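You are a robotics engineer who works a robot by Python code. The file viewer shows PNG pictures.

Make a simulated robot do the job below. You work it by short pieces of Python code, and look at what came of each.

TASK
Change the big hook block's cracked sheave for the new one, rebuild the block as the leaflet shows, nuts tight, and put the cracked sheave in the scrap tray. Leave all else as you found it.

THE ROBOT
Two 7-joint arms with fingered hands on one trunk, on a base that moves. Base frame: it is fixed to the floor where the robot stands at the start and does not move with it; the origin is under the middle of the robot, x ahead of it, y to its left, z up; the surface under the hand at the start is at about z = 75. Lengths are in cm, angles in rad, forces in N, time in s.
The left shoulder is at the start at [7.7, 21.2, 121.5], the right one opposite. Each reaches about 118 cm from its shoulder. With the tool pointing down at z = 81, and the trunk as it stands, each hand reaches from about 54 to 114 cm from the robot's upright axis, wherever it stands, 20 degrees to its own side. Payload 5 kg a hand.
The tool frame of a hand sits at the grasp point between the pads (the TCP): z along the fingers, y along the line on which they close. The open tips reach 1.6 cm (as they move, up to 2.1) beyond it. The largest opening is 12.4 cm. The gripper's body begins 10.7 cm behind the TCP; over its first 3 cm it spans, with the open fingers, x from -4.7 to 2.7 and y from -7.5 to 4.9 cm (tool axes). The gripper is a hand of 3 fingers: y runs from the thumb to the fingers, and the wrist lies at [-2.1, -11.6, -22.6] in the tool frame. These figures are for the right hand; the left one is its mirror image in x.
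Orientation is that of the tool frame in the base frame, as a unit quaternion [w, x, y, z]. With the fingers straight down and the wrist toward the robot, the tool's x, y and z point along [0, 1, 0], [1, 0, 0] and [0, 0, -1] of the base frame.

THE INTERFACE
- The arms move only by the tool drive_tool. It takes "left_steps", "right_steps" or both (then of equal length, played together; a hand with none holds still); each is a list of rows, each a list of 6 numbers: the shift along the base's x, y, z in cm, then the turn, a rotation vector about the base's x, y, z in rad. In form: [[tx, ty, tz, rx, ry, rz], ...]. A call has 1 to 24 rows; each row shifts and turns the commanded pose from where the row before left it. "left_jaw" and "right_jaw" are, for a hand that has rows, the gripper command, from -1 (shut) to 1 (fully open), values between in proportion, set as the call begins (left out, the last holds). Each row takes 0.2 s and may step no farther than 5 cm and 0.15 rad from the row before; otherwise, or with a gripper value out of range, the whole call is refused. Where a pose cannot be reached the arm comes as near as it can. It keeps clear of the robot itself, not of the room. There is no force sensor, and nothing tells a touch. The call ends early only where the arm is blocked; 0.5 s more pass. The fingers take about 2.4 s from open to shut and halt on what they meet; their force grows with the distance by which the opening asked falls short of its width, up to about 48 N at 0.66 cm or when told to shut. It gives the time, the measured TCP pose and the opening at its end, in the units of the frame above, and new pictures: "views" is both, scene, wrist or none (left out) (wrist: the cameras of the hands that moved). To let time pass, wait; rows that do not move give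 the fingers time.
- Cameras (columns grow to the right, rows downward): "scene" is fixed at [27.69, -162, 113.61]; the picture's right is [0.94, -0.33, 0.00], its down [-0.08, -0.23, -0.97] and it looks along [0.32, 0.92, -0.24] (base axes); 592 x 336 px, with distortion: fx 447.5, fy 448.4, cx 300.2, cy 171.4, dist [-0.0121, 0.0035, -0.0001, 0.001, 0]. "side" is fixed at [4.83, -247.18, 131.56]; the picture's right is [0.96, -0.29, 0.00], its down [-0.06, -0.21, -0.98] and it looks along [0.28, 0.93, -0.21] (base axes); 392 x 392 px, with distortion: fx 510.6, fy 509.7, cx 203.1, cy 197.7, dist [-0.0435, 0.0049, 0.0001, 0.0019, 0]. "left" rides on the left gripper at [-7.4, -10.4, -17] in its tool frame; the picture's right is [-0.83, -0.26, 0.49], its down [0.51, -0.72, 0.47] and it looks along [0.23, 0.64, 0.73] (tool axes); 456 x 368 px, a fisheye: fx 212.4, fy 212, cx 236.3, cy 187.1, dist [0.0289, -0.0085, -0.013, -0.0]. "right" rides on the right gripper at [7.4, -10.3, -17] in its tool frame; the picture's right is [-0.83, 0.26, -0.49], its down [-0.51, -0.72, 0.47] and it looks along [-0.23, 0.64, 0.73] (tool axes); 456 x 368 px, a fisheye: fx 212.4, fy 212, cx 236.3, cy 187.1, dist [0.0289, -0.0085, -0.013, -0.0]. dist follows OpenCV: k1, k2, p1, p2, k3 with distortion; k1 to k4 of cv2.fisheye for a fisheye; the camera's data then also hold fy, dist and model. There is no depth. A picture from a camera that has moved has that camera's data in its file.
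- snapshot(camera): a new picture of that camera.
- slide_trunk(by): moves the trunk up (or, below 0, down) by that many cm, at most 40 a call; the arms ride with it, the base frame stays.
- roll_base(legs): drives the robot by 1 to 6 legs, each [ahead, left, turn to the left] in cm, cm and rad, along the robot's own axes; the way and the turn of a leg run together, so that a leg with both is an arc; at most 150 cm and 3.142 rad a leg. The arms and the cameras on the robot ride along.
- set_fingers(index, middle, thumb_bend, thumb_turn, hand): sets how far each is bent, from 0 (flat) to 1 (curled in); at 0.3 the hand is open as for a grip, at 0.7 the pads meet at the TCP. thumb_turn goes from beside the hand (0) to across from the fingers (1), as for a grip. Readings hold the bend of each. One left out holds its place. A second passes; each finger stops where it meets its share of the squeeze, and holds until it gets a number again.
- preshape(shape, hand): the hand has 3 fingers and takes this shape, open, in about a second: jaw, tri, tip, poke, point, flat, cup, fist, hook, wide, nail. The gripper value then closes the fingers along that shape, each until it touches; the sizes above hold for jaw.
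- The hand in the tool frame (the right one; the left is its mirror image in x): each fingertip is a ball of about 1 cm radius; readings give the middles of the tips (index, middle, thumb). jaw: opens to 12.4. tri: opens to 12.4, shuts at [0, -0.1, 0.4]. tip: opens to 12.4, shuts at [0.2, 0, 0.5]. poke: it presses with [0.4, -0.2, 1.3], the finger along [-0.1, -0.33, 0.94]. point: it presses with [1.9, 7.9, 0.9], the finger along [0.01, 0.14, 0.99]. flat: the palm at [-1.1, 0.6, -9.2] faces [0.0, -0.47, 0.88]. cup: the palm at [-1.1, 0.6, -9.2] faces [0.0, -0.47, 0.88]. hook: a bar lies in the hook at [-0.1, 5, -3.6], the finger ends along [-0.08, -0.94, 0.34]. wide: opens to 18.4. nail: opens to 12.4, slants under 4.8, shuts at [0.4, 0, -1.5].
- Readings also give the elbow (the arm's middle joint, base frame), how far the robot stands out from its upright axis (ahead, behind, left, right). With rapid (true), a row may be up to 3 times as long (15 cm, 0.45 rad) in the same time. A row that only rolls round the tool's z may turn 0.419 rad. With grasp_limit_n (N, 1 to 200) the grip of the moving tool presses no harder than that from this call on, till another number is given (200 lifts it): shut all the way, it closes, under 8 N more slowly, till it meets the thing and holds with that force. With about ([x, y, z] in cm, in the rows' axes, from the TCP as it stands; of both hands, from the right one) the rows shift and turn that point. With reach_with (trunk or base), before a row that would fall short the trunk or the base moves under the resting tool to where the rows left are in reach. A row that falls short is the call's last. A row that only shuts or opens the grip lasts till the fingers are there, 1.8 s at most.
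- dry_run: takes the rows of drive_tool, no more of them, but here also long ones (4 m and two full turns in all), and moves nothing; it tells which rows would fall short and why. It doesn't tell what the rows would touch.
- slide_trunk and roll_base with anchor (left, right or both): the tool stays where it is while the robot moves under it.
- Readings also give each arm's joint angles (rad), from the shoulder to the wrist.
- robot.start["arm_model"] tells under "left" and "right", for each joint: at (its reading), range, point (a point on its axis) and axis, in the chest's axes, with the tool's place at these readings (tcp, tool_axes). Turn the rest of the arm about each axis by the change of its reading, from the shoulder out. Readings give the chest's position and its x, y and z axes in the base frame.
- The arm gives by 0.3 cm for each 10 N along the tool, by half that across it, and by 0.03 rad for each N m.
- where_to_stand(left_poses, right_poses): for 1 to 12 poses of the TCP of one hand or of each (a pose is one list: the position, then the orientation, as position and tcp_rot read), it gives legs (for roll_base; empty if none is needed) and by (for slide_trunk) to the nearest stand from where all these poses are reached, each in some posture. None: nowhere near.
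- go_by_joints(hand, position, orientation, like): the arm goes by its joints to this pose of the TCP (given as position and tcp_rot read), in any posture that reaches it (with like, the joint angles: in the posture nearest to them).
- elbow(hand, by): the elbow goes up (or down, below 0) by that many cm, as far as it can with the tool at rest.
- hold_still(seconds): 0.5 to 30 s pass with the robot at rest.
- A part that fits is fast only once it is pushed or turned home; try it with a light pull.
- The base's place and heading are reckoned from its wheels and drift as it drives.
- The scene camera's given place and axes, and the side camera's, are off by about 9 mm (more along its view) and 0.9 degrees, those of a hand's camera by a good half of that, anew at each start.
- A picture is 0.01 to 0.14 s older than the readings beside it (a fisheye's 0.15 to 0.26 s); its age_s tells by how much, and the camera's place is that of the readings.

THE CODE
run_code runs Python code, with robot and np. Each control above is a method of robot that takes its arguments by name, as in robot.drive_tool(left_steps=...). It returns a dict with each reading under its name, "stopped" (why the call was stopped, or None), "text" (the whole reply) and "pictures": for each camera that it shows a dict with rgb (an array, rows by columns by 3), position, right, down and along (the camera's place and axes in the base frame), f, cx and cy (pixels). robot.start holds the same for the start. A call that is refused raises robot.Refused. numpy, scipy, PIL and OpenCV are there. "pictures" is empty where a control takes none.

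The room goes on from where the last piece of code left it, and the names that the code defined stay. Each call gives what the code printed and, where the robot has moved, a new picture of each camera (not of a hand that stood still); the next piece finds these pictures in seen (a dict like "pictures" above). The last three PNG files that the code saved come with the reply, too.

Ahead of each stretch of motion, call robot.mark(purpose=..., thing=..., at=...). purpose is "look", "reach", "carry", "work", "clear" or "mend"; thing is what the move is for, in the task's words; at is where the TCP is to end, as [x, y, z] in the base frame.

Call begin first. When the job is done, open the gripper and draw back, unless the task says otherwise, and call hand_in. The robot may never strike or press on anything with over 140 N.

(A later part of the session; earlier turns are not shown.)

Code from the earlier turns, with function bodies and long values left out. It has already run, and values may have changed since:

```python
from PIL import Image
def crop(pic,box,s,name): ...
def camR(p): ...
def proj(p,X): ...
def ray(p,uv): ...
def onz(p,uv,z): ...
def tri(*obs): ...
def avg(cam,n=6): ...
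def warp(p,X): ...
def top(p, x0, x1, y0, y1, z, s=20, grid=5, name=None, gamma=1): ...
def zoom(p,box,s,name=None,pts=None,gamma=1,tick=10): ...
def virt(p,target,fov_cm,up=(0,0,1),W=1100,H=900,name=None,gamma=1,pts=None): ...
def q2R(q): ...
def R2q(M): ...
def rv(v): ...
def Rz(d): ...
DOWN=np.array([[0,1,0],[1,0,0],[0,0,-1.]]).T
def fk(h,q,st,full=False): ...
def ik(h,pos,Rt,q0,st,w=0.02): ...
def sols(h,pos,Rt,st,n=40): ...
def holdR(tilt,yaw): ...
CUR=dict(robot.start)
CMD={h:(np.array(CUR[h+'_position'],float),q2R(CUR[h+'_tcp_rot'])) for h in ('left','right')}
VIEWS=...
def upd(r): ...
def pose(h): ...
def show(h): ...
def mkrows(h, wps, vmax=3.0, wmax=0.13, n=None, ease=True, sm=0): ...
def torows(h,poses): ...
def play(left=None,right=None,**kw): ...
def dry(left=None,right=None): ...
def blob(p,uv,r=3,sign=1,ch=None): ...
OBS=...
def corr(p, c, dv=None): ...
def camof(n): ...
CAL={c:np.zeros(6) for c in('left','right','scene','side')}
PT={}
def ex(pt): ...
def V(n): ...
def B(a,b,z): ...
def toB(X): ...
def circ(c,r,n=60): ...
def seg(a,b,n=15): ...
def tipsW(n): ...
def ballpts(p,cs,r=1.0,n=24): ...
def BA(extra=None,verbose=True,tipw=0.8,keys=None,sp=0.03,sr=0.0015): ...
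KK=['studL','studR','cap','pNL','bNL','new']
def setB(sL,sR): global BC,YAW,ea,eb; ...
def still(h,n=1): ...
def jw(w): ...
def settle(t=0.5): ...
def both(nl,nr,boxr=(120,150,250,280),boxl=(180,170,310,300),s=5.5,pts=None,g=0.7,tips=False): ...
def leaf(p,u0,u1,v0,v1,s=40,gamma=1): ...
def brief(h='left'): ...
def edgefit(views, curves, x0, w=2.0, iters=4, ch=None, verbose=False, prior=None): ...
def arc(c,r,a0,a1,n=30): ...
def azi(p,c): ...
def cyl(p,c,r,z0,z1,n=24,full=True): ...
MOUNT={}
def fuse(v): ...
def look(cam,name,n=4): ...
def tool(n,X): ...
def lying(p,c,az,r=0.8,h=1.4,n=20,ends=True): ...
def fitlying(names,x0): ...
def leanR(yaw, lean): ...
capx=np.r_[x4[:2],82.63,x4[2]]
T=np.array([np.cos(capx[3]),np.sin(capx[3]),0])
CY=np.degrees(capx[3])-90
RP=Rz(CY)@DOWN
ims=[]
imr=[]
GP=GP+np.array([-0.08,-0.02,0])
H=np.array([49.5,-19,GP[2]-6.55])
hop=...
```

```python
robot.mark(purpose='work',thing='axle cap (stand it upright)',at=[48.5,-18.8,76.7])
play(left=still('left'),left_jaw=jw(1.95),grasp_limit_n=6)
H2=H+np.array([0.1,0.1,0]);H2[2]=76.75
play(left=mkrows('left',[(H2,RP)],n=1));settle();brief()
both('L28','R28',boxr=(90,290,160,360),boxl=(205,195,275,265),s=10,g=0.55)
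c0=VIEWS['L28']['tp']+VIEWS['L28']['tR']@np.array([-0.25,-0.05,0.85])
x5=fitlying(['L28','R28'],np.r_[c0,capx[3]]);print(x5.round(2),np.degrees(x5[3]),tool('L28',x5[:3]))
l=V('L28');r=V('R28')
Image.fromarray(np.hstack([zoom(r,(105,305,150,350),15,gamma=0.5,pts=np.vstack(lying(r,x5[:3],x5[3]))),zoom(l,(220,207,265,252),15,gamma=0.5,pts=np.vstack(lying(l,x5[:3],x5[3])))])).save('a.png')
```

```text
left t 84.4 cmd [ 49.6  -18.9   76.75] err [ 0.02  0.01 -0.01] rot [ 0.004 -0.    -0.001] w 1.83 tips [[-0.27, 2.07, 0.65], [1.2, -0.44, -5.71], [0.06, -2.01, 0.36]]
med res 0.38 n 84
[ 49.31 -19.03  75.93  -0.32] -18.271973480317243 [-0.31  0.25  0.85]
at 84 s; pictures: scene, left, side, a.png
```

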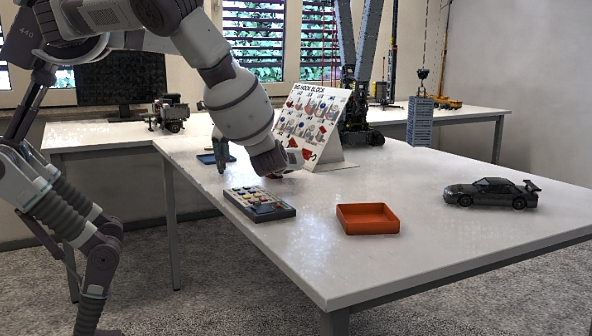

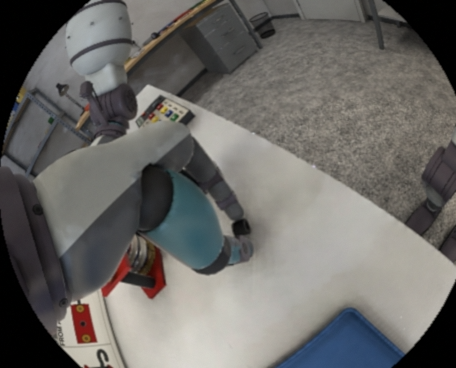

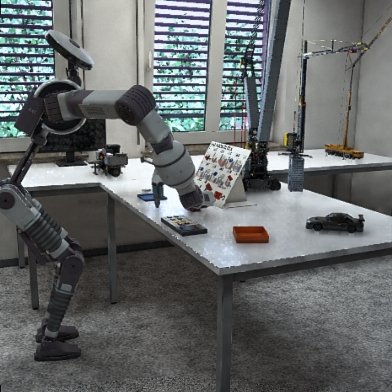

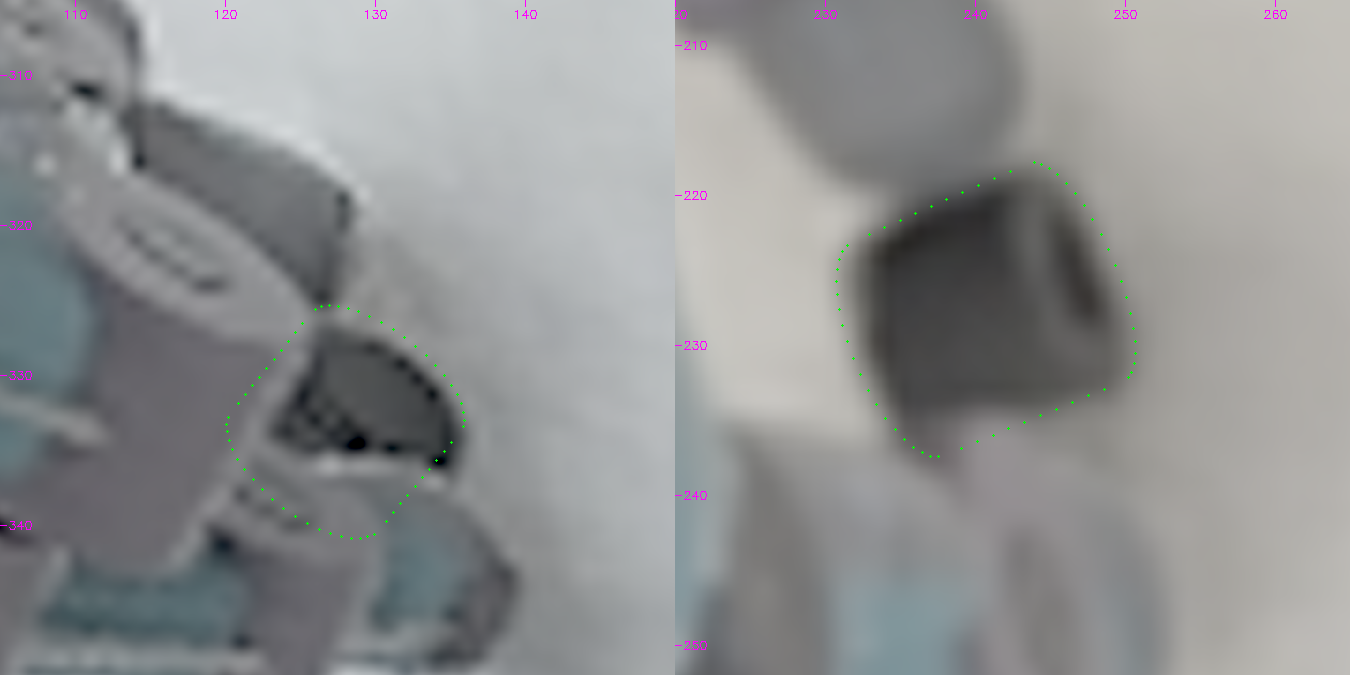

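```python
play(left=still('left'),left_jaw=jw(1.1),grasp_limit_n=1.5);settle();brief()
piv=H2+RP@np.array([-0.31-0.7,0,0]);piv[2]=75.13
seq=[]
for a in np.linspace(0,68,10)[1:]:
    Ra=leanR(CY,a);Qm=Ra@RP.T;seq.append((piv+Qm@(H2-piv)+np.array([0,0,0.04]),Ra))
print(seq[-1][0],seq[-1][0]+seq[-1][1]@MOUNT['left'][0],seq[-1][0]+seq[-1][1]@np.array([-0.12,0,0.5]))
if CUR['left_grip_width']<1.65:
    play(left=seq);show('left')
both('L29','R29',boxr=(90,290,160,360),boxl=(205,195,275,265),s=10,g=0.55)
```

```text
left t 86.4 cmd [ 49.6  -18.9   76.75] err [0.03 0.02 0.01] rot [ 0.004 -0.    -0.001] w 1.18 tips [[-0.3, 1.71, 0.62], [1.19, -0.49, -6.0], [-0.08, -1.7, 0.47]]
[ 47.52034974 -18.4228551   76.71331837] [31.67898988 -4.18583914 76.23553396] [ 47.92838697 -18.51647319  76.41475302]
left t 88.7 pos [ 47.4  -18.57  76.81] err [-0.12 -0.15  0.1 ] rot err [ 0.001  0.004 -0.004] w 1.23 tips [[-0.38, 1.45, 0.51], [1.32, -0.51, -6.09], [-0.07, -1.62, 0.19]] bend [0.66, 0.95, 0.66, 1.0] elbow [43.98, 39.01, 95.21] q [1.482, 0.449, -1.957, 2.22, -0.539, -1.014, 0.195]
at 89 s; pictures: scene, left, side, a.png
```

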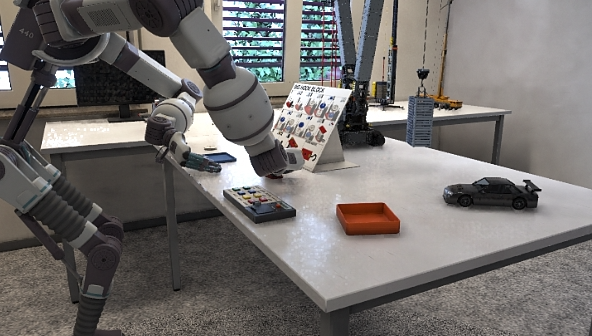

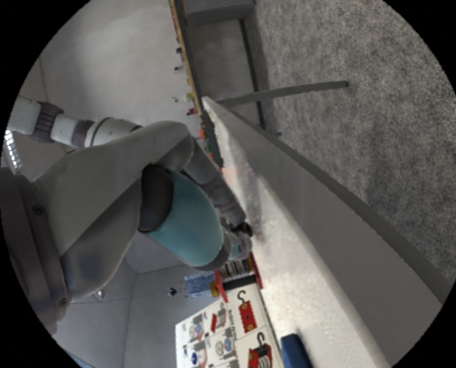

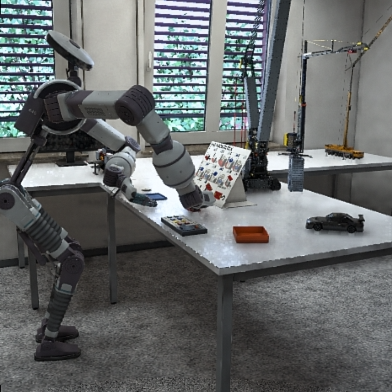

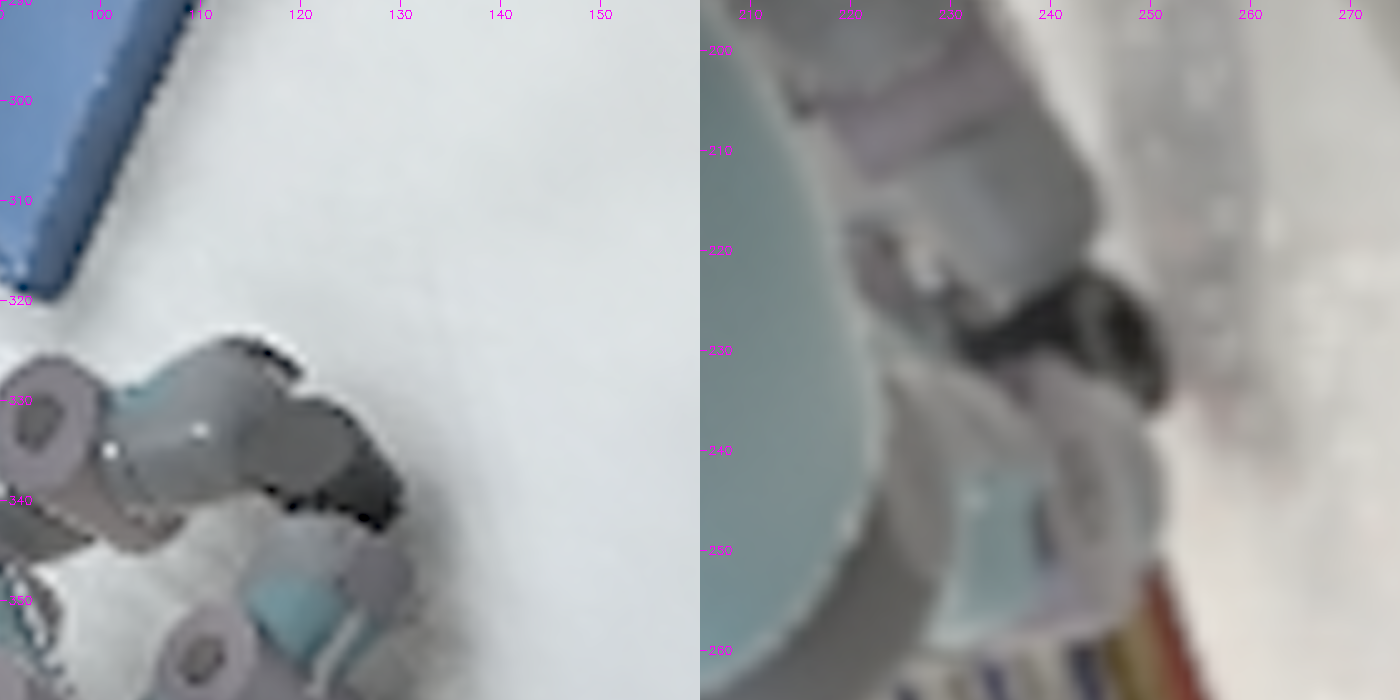

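```python
p_,R_=CMD['left']
play(left=[(p_+np.array([0,0,-0.3])-0.2*T,R_)]);brief()
robot.mark(purpose='clear',thing='axle cap',at=(p_+[0,0,4]).round(1).tolist())
play(left=still('left'),left_jaw=jw(3.4),grasp_limit_n=6);settle();brief()
both('L30','R30',boxr=(90,295,160,365),boxl=(205,195,275,265),s=10,g=0.55)
```

```text
left t 89.2 cmd [ 47.33 -18.38  76.41] err [-0.01  0.03  0.04] rot [ 0.001  0.001 -0.001] w 1.24 tips [[-0.38, 1.45, 0.51], [1.36, -0.36, -6.13], [0.11, -1.58, 0.32]]
left t 91.1 cmd [ 47.33 -18.38  76.41] err [0.09 0.13 0.07] rot [ 0.001  0.001 -0.001] w 3.25 tips [[-0.2, 2.4, 0.5], [1.15, -0.33, -5.59], [0.03, -2.79, 0.34]]
at 91 s; pictures: scene, left, side, a.png
```

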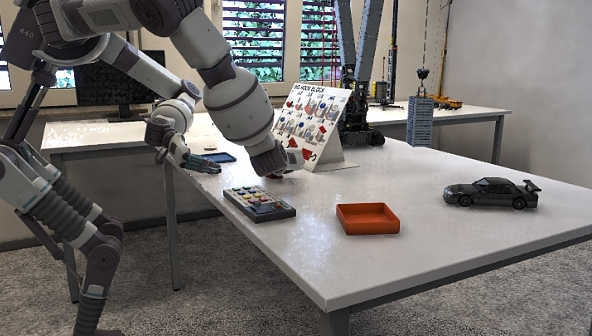

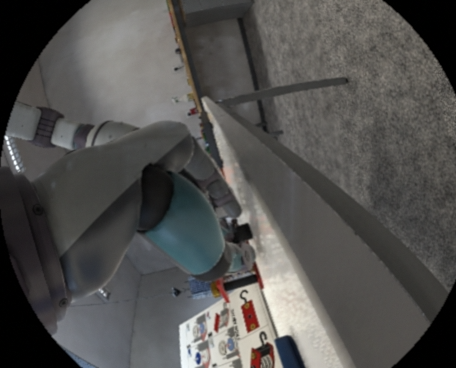

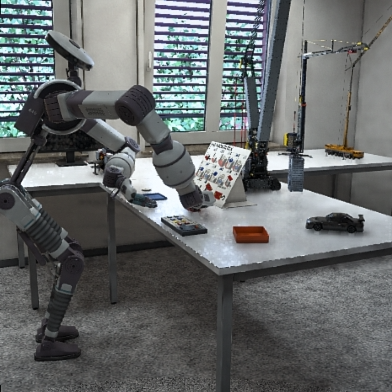

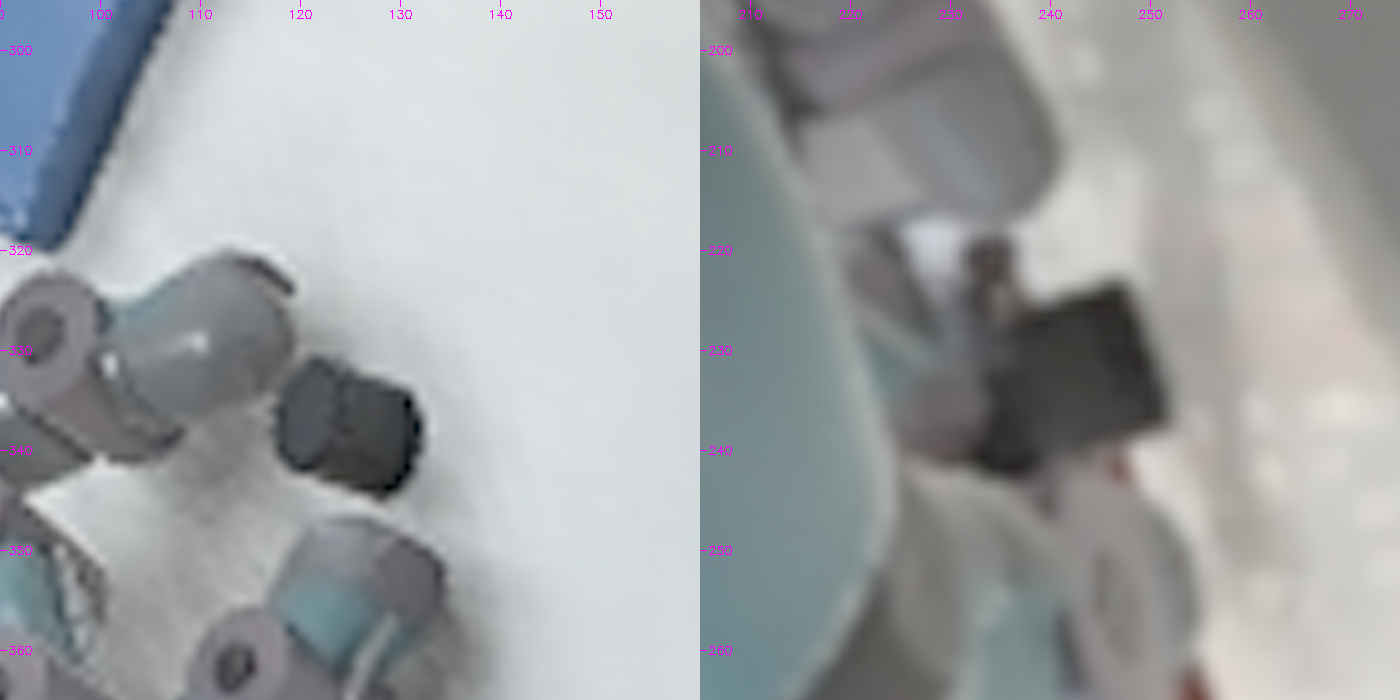

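```python
cs=edgefit([V('L30'),V('R30')],lambda q,p:cyl(p,q,0.8,q[2],q[2]+1.38),[48.1,-18.5,75.13],verbose=True);print('cap stands',cs.round(2))
NL=np.array([63.42,-20.98]);Y0=-150
robot.mark(purpose='reach',thing='left nut',at=[63.4,-21,83.5])
p_,R_=CMD['left']
wps=[(p_+np.array([-0.3,0,3.5]),leanR(CY,62)),(np.array([55,-19.5,87.]),leanR(-125,28)),(np.r_[NL,87.0],Rz(Y0)@DOWN)]
s=mkrows('left',wps,vmax=2.6,wmax=0.14,sm=1);dry(left=s)
play(left=s,left_jaw=jw(6));show('left')
upd(robot.preshape(shape='tri',hand='left'));show('left')
look('left','L31',6);look('right','R31',6)
zoom(V('L31'),(0,0,456,368),2.8,'a.png',tick=20)
```

```text
med res 0.20 n 139
cap stands [ 48.35 -18.64  75.08]
every row is in reach
left fingertips at the last pose, as now bent (base frame): [[61.3, -22.0, 86.5], [64.3, -21.9, 92.6], [65.9, -19.6, 86.7]]
left t 94.5 pos [ 63.59 -20.96  87.09] err [0.17 0.02 0.09] rot err [ 0.001  0.002 -0.003] w 5.83 tips [[-0.1, 3.87, 0.54], [1.26, -0.39, -5.72], [-0.03, -4.06, 0.32]] bend [0.5, 0.93, 0.52, 1.0] elbow [51.47, 8.87, 136.86] q [2.487, -0.215, -2.545, 1.286, 0.096, 1.086, 0.99]
left t 95.4 pos [ 63.43 -21.04  87.02] err [ 0.01 -0.06  0.02] rot err [ 0.001 -0.003 -0.003] w 12.17 tips [[-1.19, 7.04, 0.42], [1.28, 6.69, 0.44], [0.0, -7.16, 0.24]] bend [0.3, 0.33, 0.3, 0.97] elbow [51.47, 8.87, 136.86] q [2.487, -0.215, -2.545, 1.288, 0.098, 1.08, 0.99]
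at 95 s; pictures: scene, left, side, a.png
```

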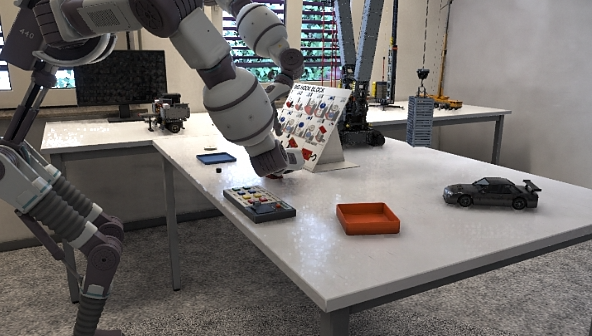

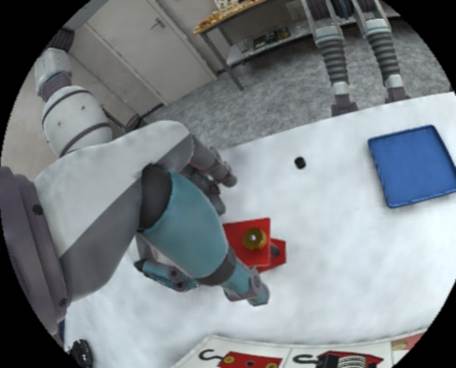

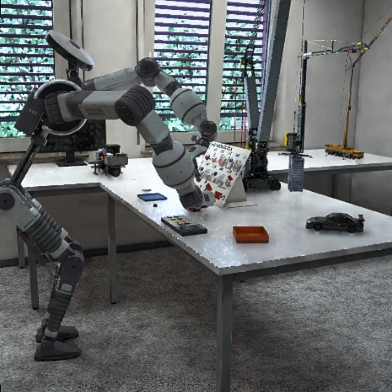

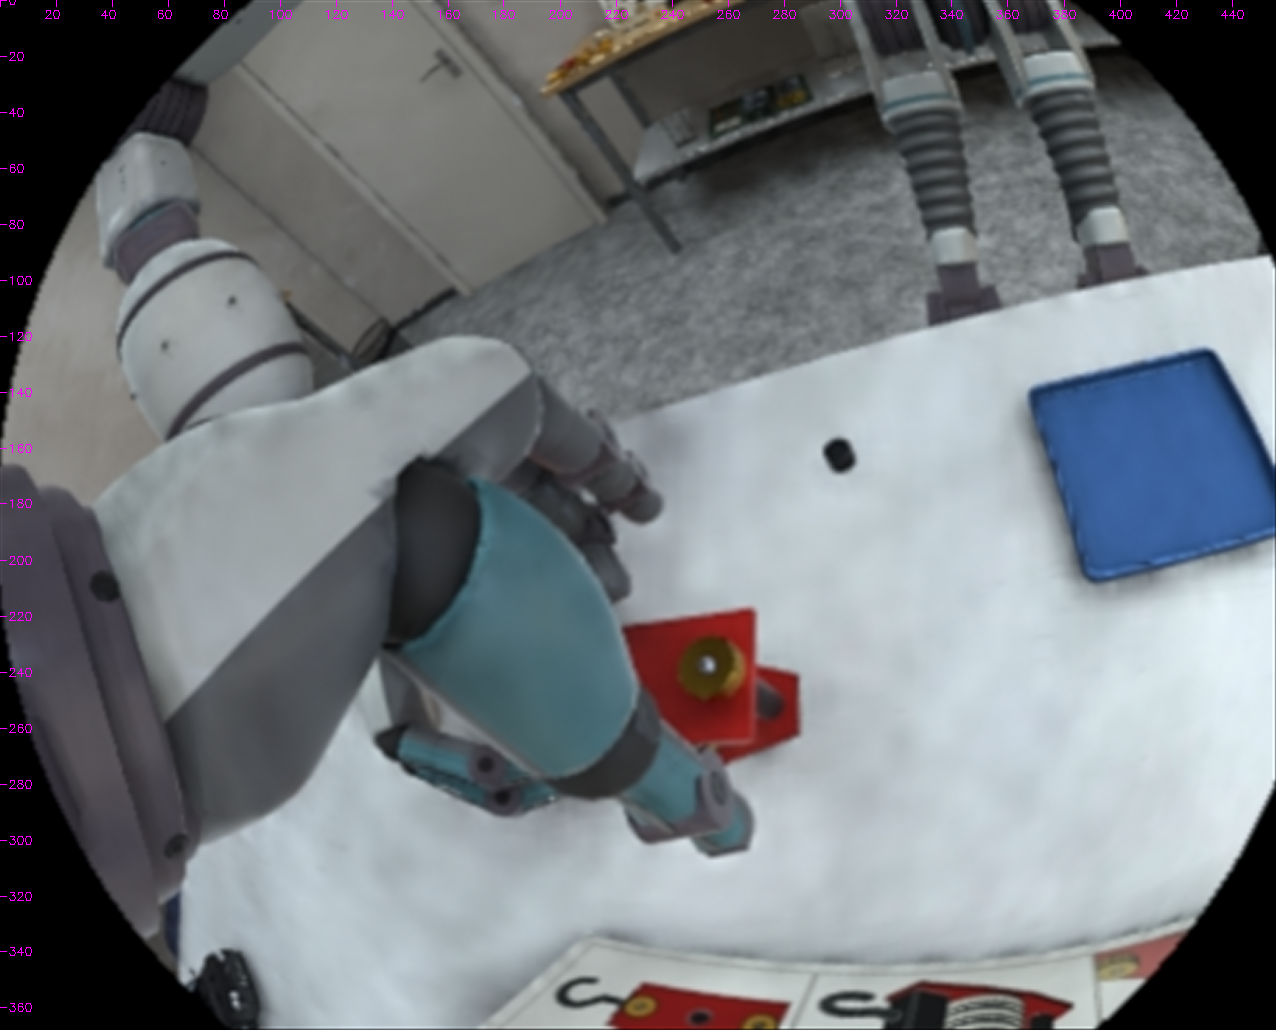

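```python
FE={'ldot':(2.2,-1,[1,0,0]),'lnR':(4.5,1,[0,1,-1]),'lnL':(4.5,1,[0,1,-1]),'gu':(2.3,1,[1,0,1]),'gd':(2.3,1,[1,0,1]),'bd':(2.3,1,[1,1,0]),'yu':(2.3,1,[0,0,1]),'yd':(2.3,1,[0,0,1]),'b4':(3.5,-1,[1,0,0]),'r10':(3.5,-1,[0,1,0])}
def auto(n,keys):
    p=V(n);o={}
    for k in keys:
        uv=proj(p,PT[k])
        if not(7<uv[0]<448 and 7<uv[1]<360): continue
        rr,sg,ch=FE[k];sc=1
        if k in('lnR','lnL','ldot'): sc=max(0.8,30/np.linalg.norm(PT[k]-p['position']))
        o[k]=blob(p,uv,rr*sc,sg,ch)
    print(n,{k:(np.array(v)-proj(p,PT[k])).round(1).tolist() for k,v in o.items()});return o
OBS['L15']=auto('L15',['ldot','lnR','lnL','gu','gd','bd','yu','yd'])
OBS['L21']=auto('L21',['ldot','lnR','lnL','gu','gd','bd','yu','yd'])
OBS['L31']=auto('L31',['ldot','lnR'])
OBS['L31'].update(lBR=(210,333.5))
OBS['L28']=auto('L28',['ldot','lnR','lnL'])
OBS['R31']=auto('R31',['ldot','lnR','lnL','b4','r10'])
r=V('R31');l=V('L31')
OBS['L31']['s2']=blob(l,(253,237.3),2.5,1,[0,0,1]);OBS['R31']['s2']=(143.3,212.7)
OBS['L31']['cap2']=blob(l,(299.6,162.5),7,-1);OBS['R31']['cap2']=blob(r,proj(r,[48.35,-18.64,75.8]),8.5,-1)
BA(ex,keys=KK+['s2','cap2'],sp=0.06,sr=0.0015)
for vs in(['L31'],['R31'],['L31','R31']):
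    print(vs,edgefit([V(n) for n in vs],lambda q,p:cyl(p,q,1.33,82.32,83.17),[63.42,-20.98],verbose=True).round(2))
print(edgefit([V('L31'),V('R31')],lambda q,p:cyl(p,q,q[2],q[3],q[4]),[63.42,-20.98,1.33,82.32,83.17],verbose=True).round(2))
print(robot.dry_run(left_steps=[[0,0,-3.4,0,0,0]]+[[0,0,0,0,0,0.2]]*18)['text'])
```

```text
L15 {'ldot': [-0.3, -0.4], 'lnR': [-0.8, -0.1], 'lnL': [-0.5, -0.0], 'gu': [-0.3, 0.5], 'gd': [-0.3, 0.5], 'bd': [-0.3, 0.3], 'yu': [-1.4, -3.9], 'yd': [-1.3, -4.2]}
L21 {'ldot': [-0.8, 0.6], 'lnR': [-0.5, 1.0], 'lnL': [-1.2, 1.1], 'gu': [-0.2, 1.1], 'gd': [-0.6, 1.0], 'bd': [-0.6, -4.3], 'yu': [-1.6, -5.1], 'yd': [0.9, -4.6]}
L31 {'lnR': [0.5, 1.1]}
L28 {'ldot': [-0.2, 0.2], 'lnR': [-0.0, 0.3], 'lnL': [-0.2, 0.1]}
R31 {'ldot': [0.6, 1.0], 'lnR': [0.4, 1.0], 'lnL': [0.1, 1.1], 'b4': [0.4, 1.1], 'r10': [0.2, 1.2]}
L0 rms 0.35 {'cap': [1.4, -0.0], 'lnR': [-0.2, 1.0]} [ 0.02  -0.012 -0.04   0.002 -0.     0.001]
R0 rms 0.27 {} [-0.01   0.001  0.053  0.001 -0.     0.001]
L1 rms 0.19 {'lBR': [0.8, 0.0]} [-0.018 -0.074 -0.02  -0.002 -0.001 -0.003]
R1 rms 0.28 {'pNR': [-0.8, -0.8]} [ 0.053  0.065 -0.004  0.     0.002 -0.   ]
C0 rms 0.42 {'studR': [-0.5, 1.0], 'pNR': [-1.3, 0.5]} 
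D0 rms 0.51 {'pNL': [-1.3, -0.3], 'pFR': [0.8, 0.4]} 
R2 rms 0.17 {} [ 0.1   -0.085 -0.002 -0.001  0.003 -0.   ]
L1b rms 0.16 {} [ 0.009  0.007 -0.038  0.001 -0.    -0.001]
L1d rms 0.22 {} [-0.005  0.061  0.021  0.     0.     0.001]
L2 rms 0.24 {} [-0.07   0.073  0.087 -0.    -0.     0.001]
R5 rms 0.22 {} [-0.036  0.02  -0.032 -0.001 -0.001 -0.   ]
L15 rms 1.27 {'gd': [-0.2, -0.9], 'bd': [-0.1, -1.1], 'yu': [0.8, 3.0], 'yd': [1.0, 3.5]} [-0.06   0.044  0.009  0.001  0.001 -0.   ]
L21 rms 1.63 {'gu': [-0.2, -1.8], 'gd': [0.2, -2.0], 'bd': [0.1, 2.8], 'yu': [0.8, 3.7], 'yd': [-1.3, 3.3]} [-0.016 -0.057 -0.141  0.001 -0.     0.001]
L31 rms 0.35 {} [ 0.029 -0.037  0.01   0.     0.001  0.   ]
L28 rms 0.09 {} [ 0.006  0.007  0.012 -0.    -0.     0.   ]
R31 rms 0.24 {} [ 0.016 -0.012  0.062  0.001 -0.002 -0.001]
 tip L1b R2 2 [-0.7  0.3]
 tip L1b R2 0 [0.  1.4]
 tip L1b R2 1 [-0.2  0.8]
 tip R2 R2 0 [0.4 1. ]
 tip R2 R2 1 [0.2 0.3]
 tip R2 L1b 2 [-0.7 -1.5]
 tip R2 L1b 0 [-0.2 -0. ]
 tip L1b L1b 1 [0.3 0.4]
 tip L1b L1b 0 [ 0.2 -0.6]
 tip L2 L2 0 [0.4 0.4]
 tip L2 L2 1 [ 0.4 -0. ]
 tip R5 L2 2 [ 0.1 -1.7]
 tip R5 L2 0 [0.1 0.2]
cost 245.93137165645598
left [-0.2524  0.0697  0.3527 -0.0121 -0.0016 -0.0046] sd [0.063  0.0547 0.0536 0.0017 0.002  0.0015]
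right [ 7.494e-01  1.166e-01  5.916e-01 -5.000e-04  8.100e-03  8.200e-03] sd [0.0675 0.0625 0.0715 0.0019 0.0021 0.0017]
bNL [ 61.58 -19.88  75.55] [0.04 0.05 0.07]
cap [ 63.97 -25.66  83.2 ] [0.04 0.04 0.06]
cap2 [ 48.34 -18.57  75.49] [0.09 0.08 0.1 ]
new [51.1  20.48 75.88] [0.1  0.55 0.29]
pNL [ 60.31 -20.06  81.71] [0.04 0.05 0.06]
s2 [ 63.44 -20.88  83.24] [0.06 0.07 0.07]
studL [ 63.39 -20.99  83.26] [0.04 0.04 0.05]
studR [ 64.83 -30.52  83.25] [0.04 0.04 0.06]
med res 0.40 n 74
['L31'] [ 63.4  -21.01]
med res 0.28 n 82
['R31'] [ 63.29 -20.98]
med res 0.32 n 148
['L31', 'R31'] [ 63.32 -21.02]
med res 0.33 n 154
[ 63.37 -21.03   1.27  82.25  83.2 ]
every row is in reach
left fingertips at the last pose, as now bent (base frame): [[68.4, -15.8, 83.2], [66.1, -14.7, 83.1], [59.4, -27.0, 83.4]]
at 95 s; pictures: scene, side
```

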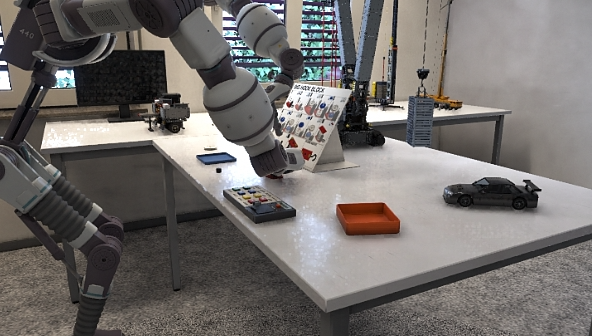

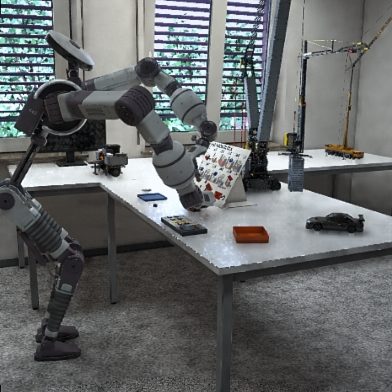

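```python
for n,ks in(('L15',['yu','yd']),('L21',['bd','yu','yd'])):
    for k in ks: OBS[n].pop(k)
del OBS['L31']['cap2'],OBS['R31']['cap2']
BA(ex,keys=KK+['s2'],sp=0.06,sr=0.0015,verbose=False);print({k:PT[k].round(2) for k in KK+['s2']},CAL['left'].round(4),CAL['right'].round(4))
y=edgefit([V('L31'),V('R31')],lambda q,p:cyl(p,q,q[2],q[3],q[4]),[63.42,-20.98,1.33,82.32,83.17],verbose=True);print(y.round(2))
NL=y[:2].copy();ZN=83.52
play(left=mkrows('left',[(np.r_[NL,85.5],None)],n=6),left_jaw=jw(3.5),grasp_limit_n=16)
play(left=mkrows('left',[(np.r_[NL,ZN],None)],n=3));brief()
play(left=still('left'),left_jaw=-1,grasp_limit_n=16);settle();show('left');brief('right')
both('L32','R32',boxr=(110,180,200,260),boxl=(205,190,285,270),s=8,g=0.6,tips=True);print(tipsW('L32').round(2))
```

```text
{'studL': array([ 63.39, -20.99,  83.27]), 'studR': array([ 64.81, -30.53,  83.26]), 'cap': array([ 63.97, -25.66,  83.21]), 'pNL': array([ 60.32, -20.05,  81.72]), 'bNL': array([ 61.59, -19.86,  75.57]), 'new': array([51.1 , 20.6 , 75.89]), 's2': array([ 63.46, -20.84,  83.27])} [-0.1735  0.1305  0.3023 -0.0094 -0.0045 -0.0038] [0.78   0.1735 0.6187 0.0014 0.0065 0.0091]
med res 0.33 n 150
[ 63.42 -21.     1.25  82.27  83.25]
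left t 98.2 cmd [ 63.42 -21.    83.52] err [ 0.08 -0.04 -0.07] rot [ 0.001 -0.003 -0.003] w 3.5 tips [[-1.24, 2.73, 0.45], [1.14, 2.7, 0.5], [0.01, -2.85, 0.4]]
left t 100.0 pos [ 63.41 -20.95  83.55] err [-0.01  0.05  0.03] rot err [ 0.001 -0.003 -0.   ] w 0.98 tips [[-1.28, 1.28, 0.39], [1.23, 1.34, 0.39], [-0.01, -1.7, 0.36]] bend [0.68, 0.69, 0.66, 1.0] elbow [54.07, 13.58, 130.84] q [2.342, -0.108, -2.358, 1.269, -0.215, 1.065, 1.162]
right t 100.0 cmd [ 64.81 -30.82  78.65] err [-0.04  0.15  0.04] rot [ 0.001 -0.002  0.004] w 2.44 tips [[0.85, 2.04, 0.36], [-1.46, 2.12, 0.47], [-0.02, -2.34, 0.29]]
[[ 61.69 -20.53  83.15]
 [ 62.9  -22.73  83.15]
 [ 64.91 -20.14  83.19]]
at 100 s; pictures: scene, left, side, a.png
```

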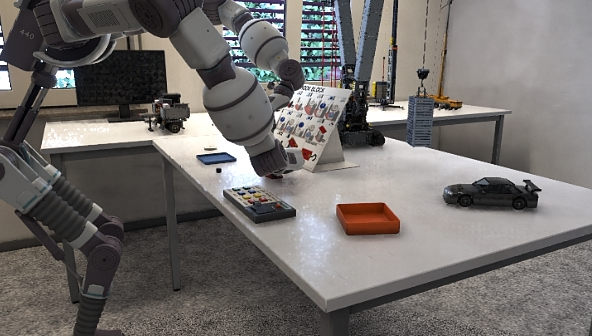

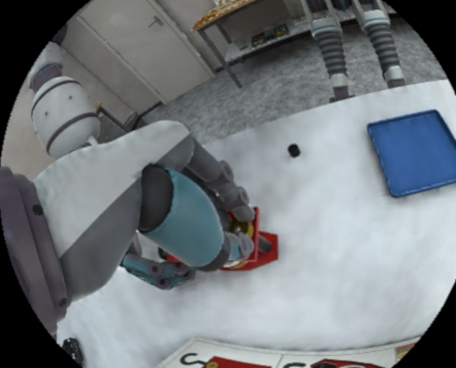

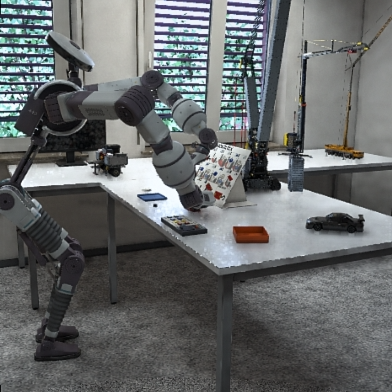

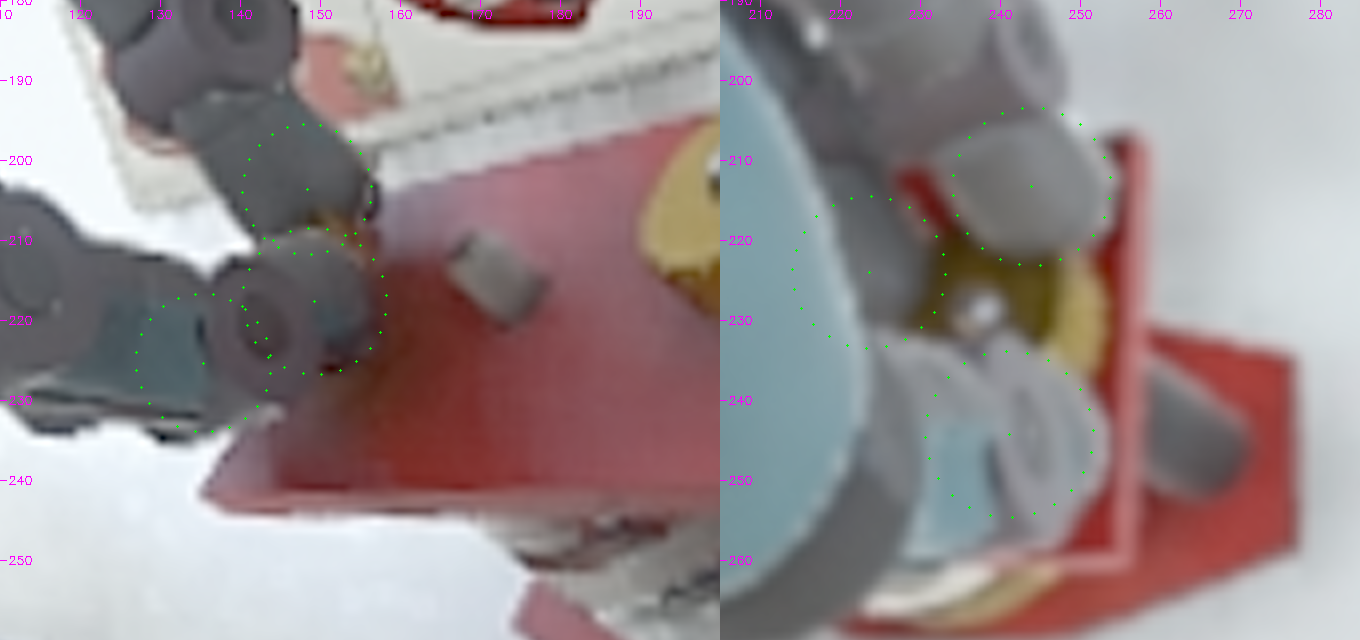

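```python
def roll(c,y0,y1,z0,z1=None,step=15.):
    n=int(np.ceil(abs(y1-y0)/step+1.0));w=np.ones(n);w[0]=w[-1]=0.5;f=np.cumsum(w)/w.sum()
    z1=z0 if z1 is None else z1
    return [(np.r_[c[:2],z0+(z1-z0)*t],Rz(y0+(y1-y0)*t)@DOWN) for t in f]
robot.mark(purpose='work',thing='left nut (unscrew)',at=[63.4,-21,83.6])
Y1=30
play(left=roll(NL,Y0,Y1,ZN));show('left');brief('right')
both('L33','R33',boxr=(110,180,200,260),boxl=(205,190,285,270),s=8,g=0.6,tips=True);print(tipsW('L33').round(2))
```

```text
left t 103.1 pos [ 63.53 -21.02  84.4 ] err [ 0.11 -0.02  0.88] rot err [-0.002 -0.003 -0.   ] w 0.05 tips [[-1.27, 0.74, 0.38], [1.35, 0.89, 0.4], [0.26, -1.0, 0.33]] bend [0.71, 0.7, 0.7, 1.0] elbow [55.29, 15.44, 125.42] q [2.21, -0.054, -1.991, 1.717, 1.154, -1.574, 2.363]
right t 103.1 cmd [ 64.81 -30.82  78.65] err [-0.03 -0.04 -0.02] rot [-0.002 -0.003  0.003] w 2.48 tips [[0.9, 2.18, 0.45], [-1.46, 2.12, 0.47], [-0.02, -2.34, 0.29]]
[[ 64.76 -21.69  84.01]
 [ 63.58 -19.35  83.98]
 [ 62.49 -21.23  84.05]]
at 103 s; pictures: scene, left, side, a.png
```

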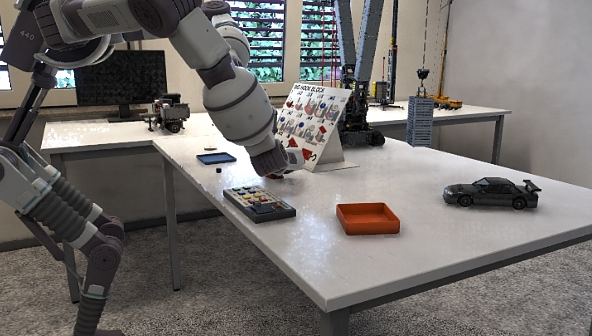

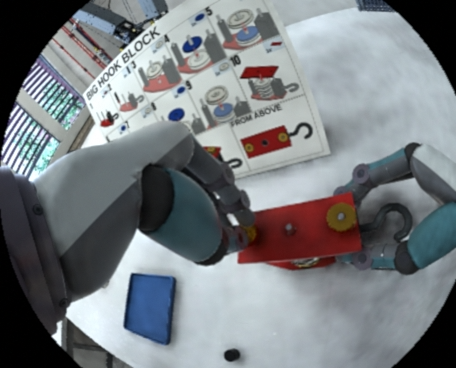

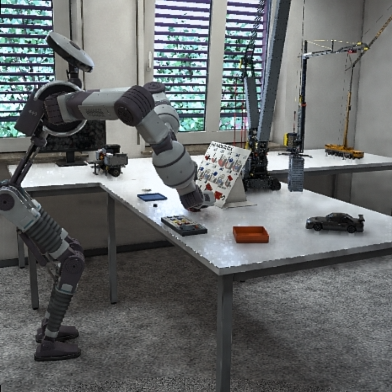

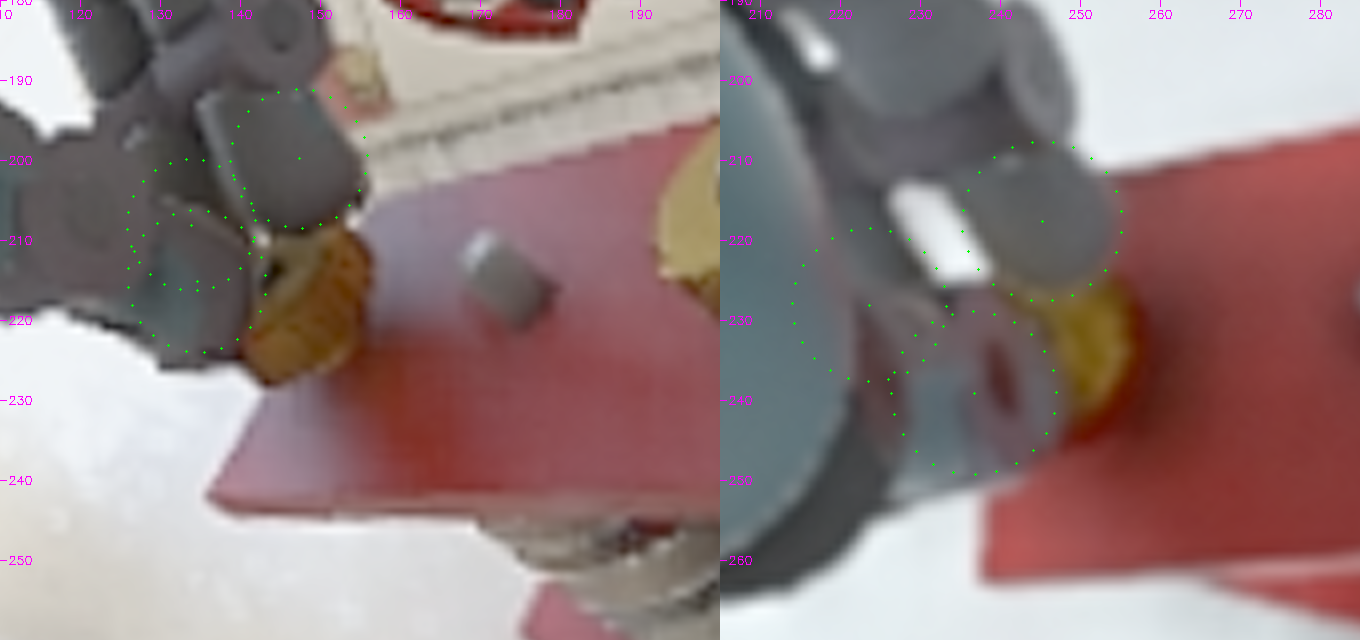

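```python
robot.mark(purpose='mend',thing='left nut (grip anew, lower)',at=[63.4,-21,83.25])
play(left=[(np.r_[NL,84.6],CMD['left'][1])]*2,left_jaw=jw(3.5))
play(left=roll(NL,Y1,Y0,84.8,85.0,step=23));settle();show('left')
look('left','L34');look('right','R34')
def nutfit(names,c,z0=83.22,free=False):
    return edgefit([V(n) for n in names],lambda q,p:cyl(p,q,1.28,q[2]-0.92,q[2]),[c[0],c[1],z0],verbose=True,prior=None if free else (lambda q:[(q[0]-c[0])*12,(q[1]-c[1])*12]))
y=nutfit(['L34','R34'],NL,free=True);print(y.round(2),tool('L34',y))
l=V('L34');r=V('R34')
Image.fromarray(np.hstack([zoom(r,(120,190,180,250),12,gamma=0.6,pts=np.vstack(cyl(r,y,1.28,y[2]-0.92,y[2]))),zoom(l,(215,200,275,260),12,gamma=0.6,pts=np.vstack(cyl(l,y,1.28,y[2]-0.92,y[2])))])).save('a.png')
```

```text
Traceback (most recent call last):
  File "code64", line 4, in <module>
    play(left=roll(NL,Y1,Y0,84.8,85.0,step=23));settle();show('left')
    ~~~~^^^^^^^^^^^^^^^^^^^^^^^^^^^^^^^^^^^^^^^
  File "code8", line 53, in play
    r=upd(robot.drive_tool(**a,**kw))
          ~~~~~~~~~~~~~~~~^^^^^^^^^^
Refused: row 1 steps farther than a row can; nothing moved
at 104 s; pictures: scene, left, side
```

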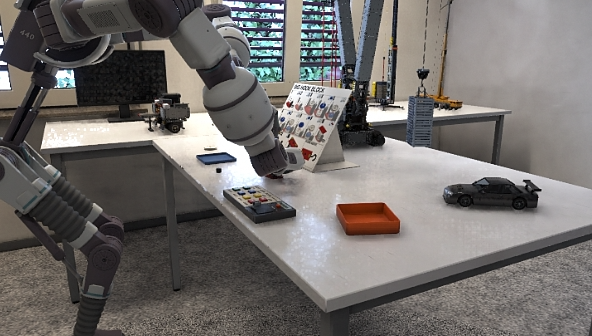

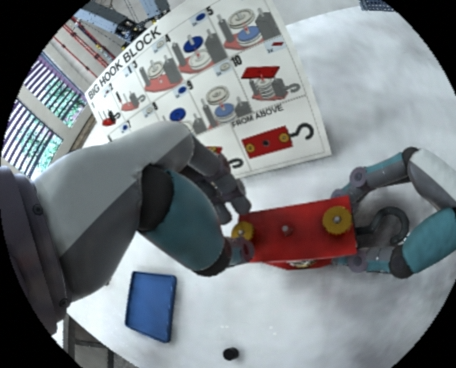

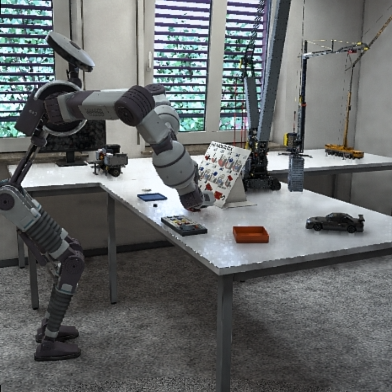

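```python
look('left','L33b')
play(left=roll(NL,Y1,Y0,84.6,step=23));settle();show('left')
look('left','L34');look('right','R34')
def nutfit(names,c,z0=83.22,free=False):
    return edgefit([V(n) for n in names],lambda q,p:cyl(p,q,1.28,q[2]-0.92,q[2]),[c[0],c[1],z0],verbose=True,prior=None if free else (lambda q:[(q[0]-c[0])*12,(q[1]-c[1])*12]))
y=nutfit(['L34','R34'],NL,free=True);print(y.round(2),tool('L34',y),nutfit(['L34','L33b'],NL,free=True).round(2))
l=V('L34');r=V('R34')
Image.fromarray(np.hstack([zoom(r,(120,190,180,250),12,gamma=0.6,pts=np.vstack(cyl(r,y,1.28,y[2]-0.92,y[2]))),zoom(l,(215,200,275,260),12,gamma=0.6,pts=np.vstack(cyl(l,y,1.28,y[2]-0.92,y[2])))])).save('a.png')
```

```text
left t 107.7 pos [ 63.31 -20.99  84.7 ] err [-0.11  0.01  0.1 ] rot err [ 0.003  0.001 -0.   ] w 3.5 tips [[-1.29, 2.74, 0.46], [1.17, 2.71, 0.52], [0.05, -2.96, 0.37]] bend [0.58, 0.58, 0.58, 1.0] elbow [55.65, 22.32, 114.98] q [1.977, 0.094, -1.705, 1.286, 2.161, -1.342, -1.548]
med res 0.39 n 128
med res 0.35 n 134
[ 63.49 -21.01  83.15] [ 0.09 -0.11  1.58] [ 63.5  -21.    83.19]
at 108 s; pictures: scene, left, side, a.png
```

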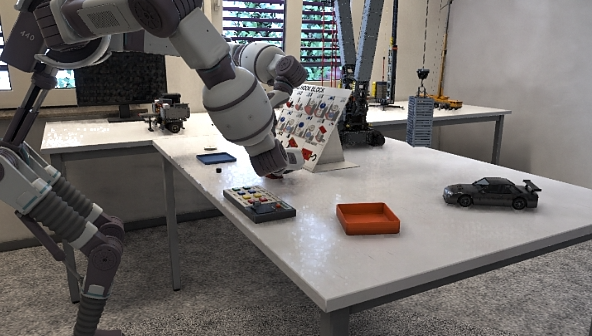

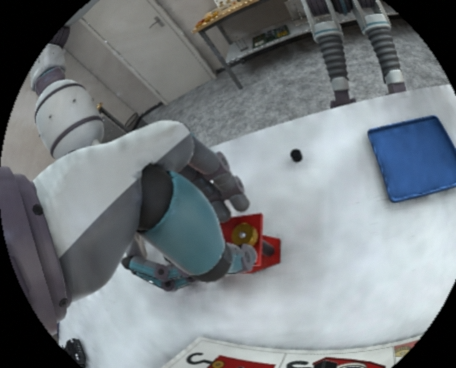

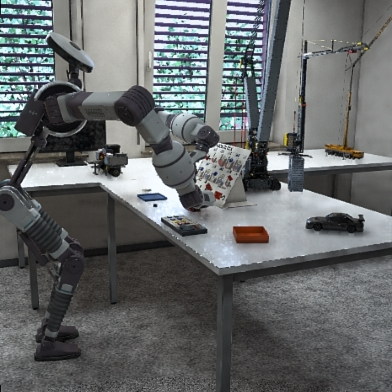

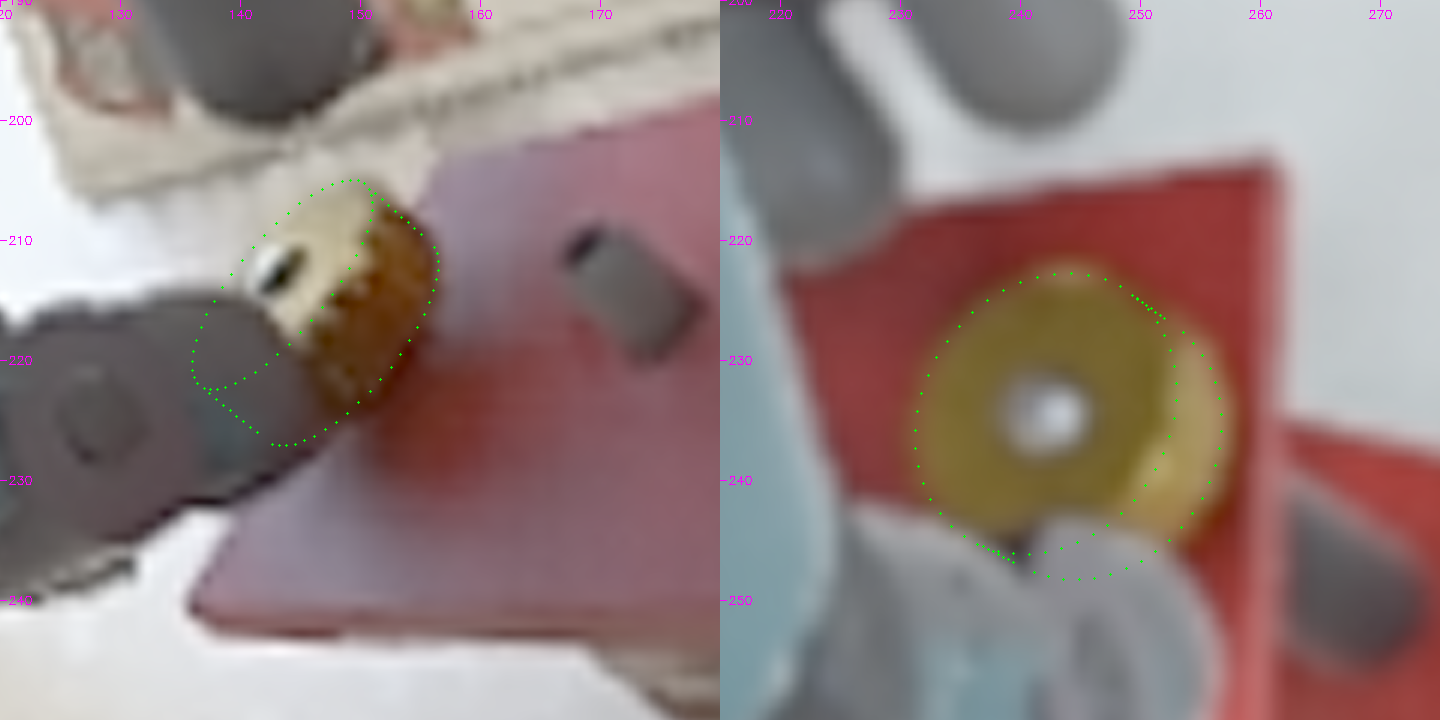

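```python
NL=np.array([63.49,-21.0]);ZN=83.2
play(left=mkrows('left',[(np.r_[NL,ZN],None)],n=2),left_jaw=jw(3.1));brief()
play(left=still('left'),left_jaw=jw(1.6),grasp_limit_n=16);settle();show('left')
both('L35','R35',boxr=(110,180,200,260),boxl=(205,190,285,270),s=8,g=0.6,tips=True);print(tipsW('L35').round(2))
```

```text
left t 108.6 cmd [ 63.49 -21.    83.2 ] err [-0.08 -0.08  0.18] rot [ 0.003 -0.002 -0.   ] w 3.1 tips [[-1.18, 2.29, 0.38], [1.21, 2.36, 0.45], [-0.1, -2.36, 0.29]]
left t 109.8 pos [ 63.33 -21.03  83.25] err [-0.16 -0.03  0.05] rot err [ 0.004 -0.005 -0.   ] w 1.9 tips [[-1.17, 1.69, 0.41], [1.31, 1.6, 0.35], [0.0, -1.89, 0.25]] bend [0.66, 0.66, 0.64, 1.0] elbow [55.43, 21.89, 114.51] q [1.946, 0.087, -1.714, 1.264, 2.143, -1.335, -1.566]
[[ 61.35 -20.85  82.88]
 [ 62.67 -22.96  82.94]
 [ 65.04 -20.08  83.06]]
at 110 s; pictures: scene, left, side, a.png
```

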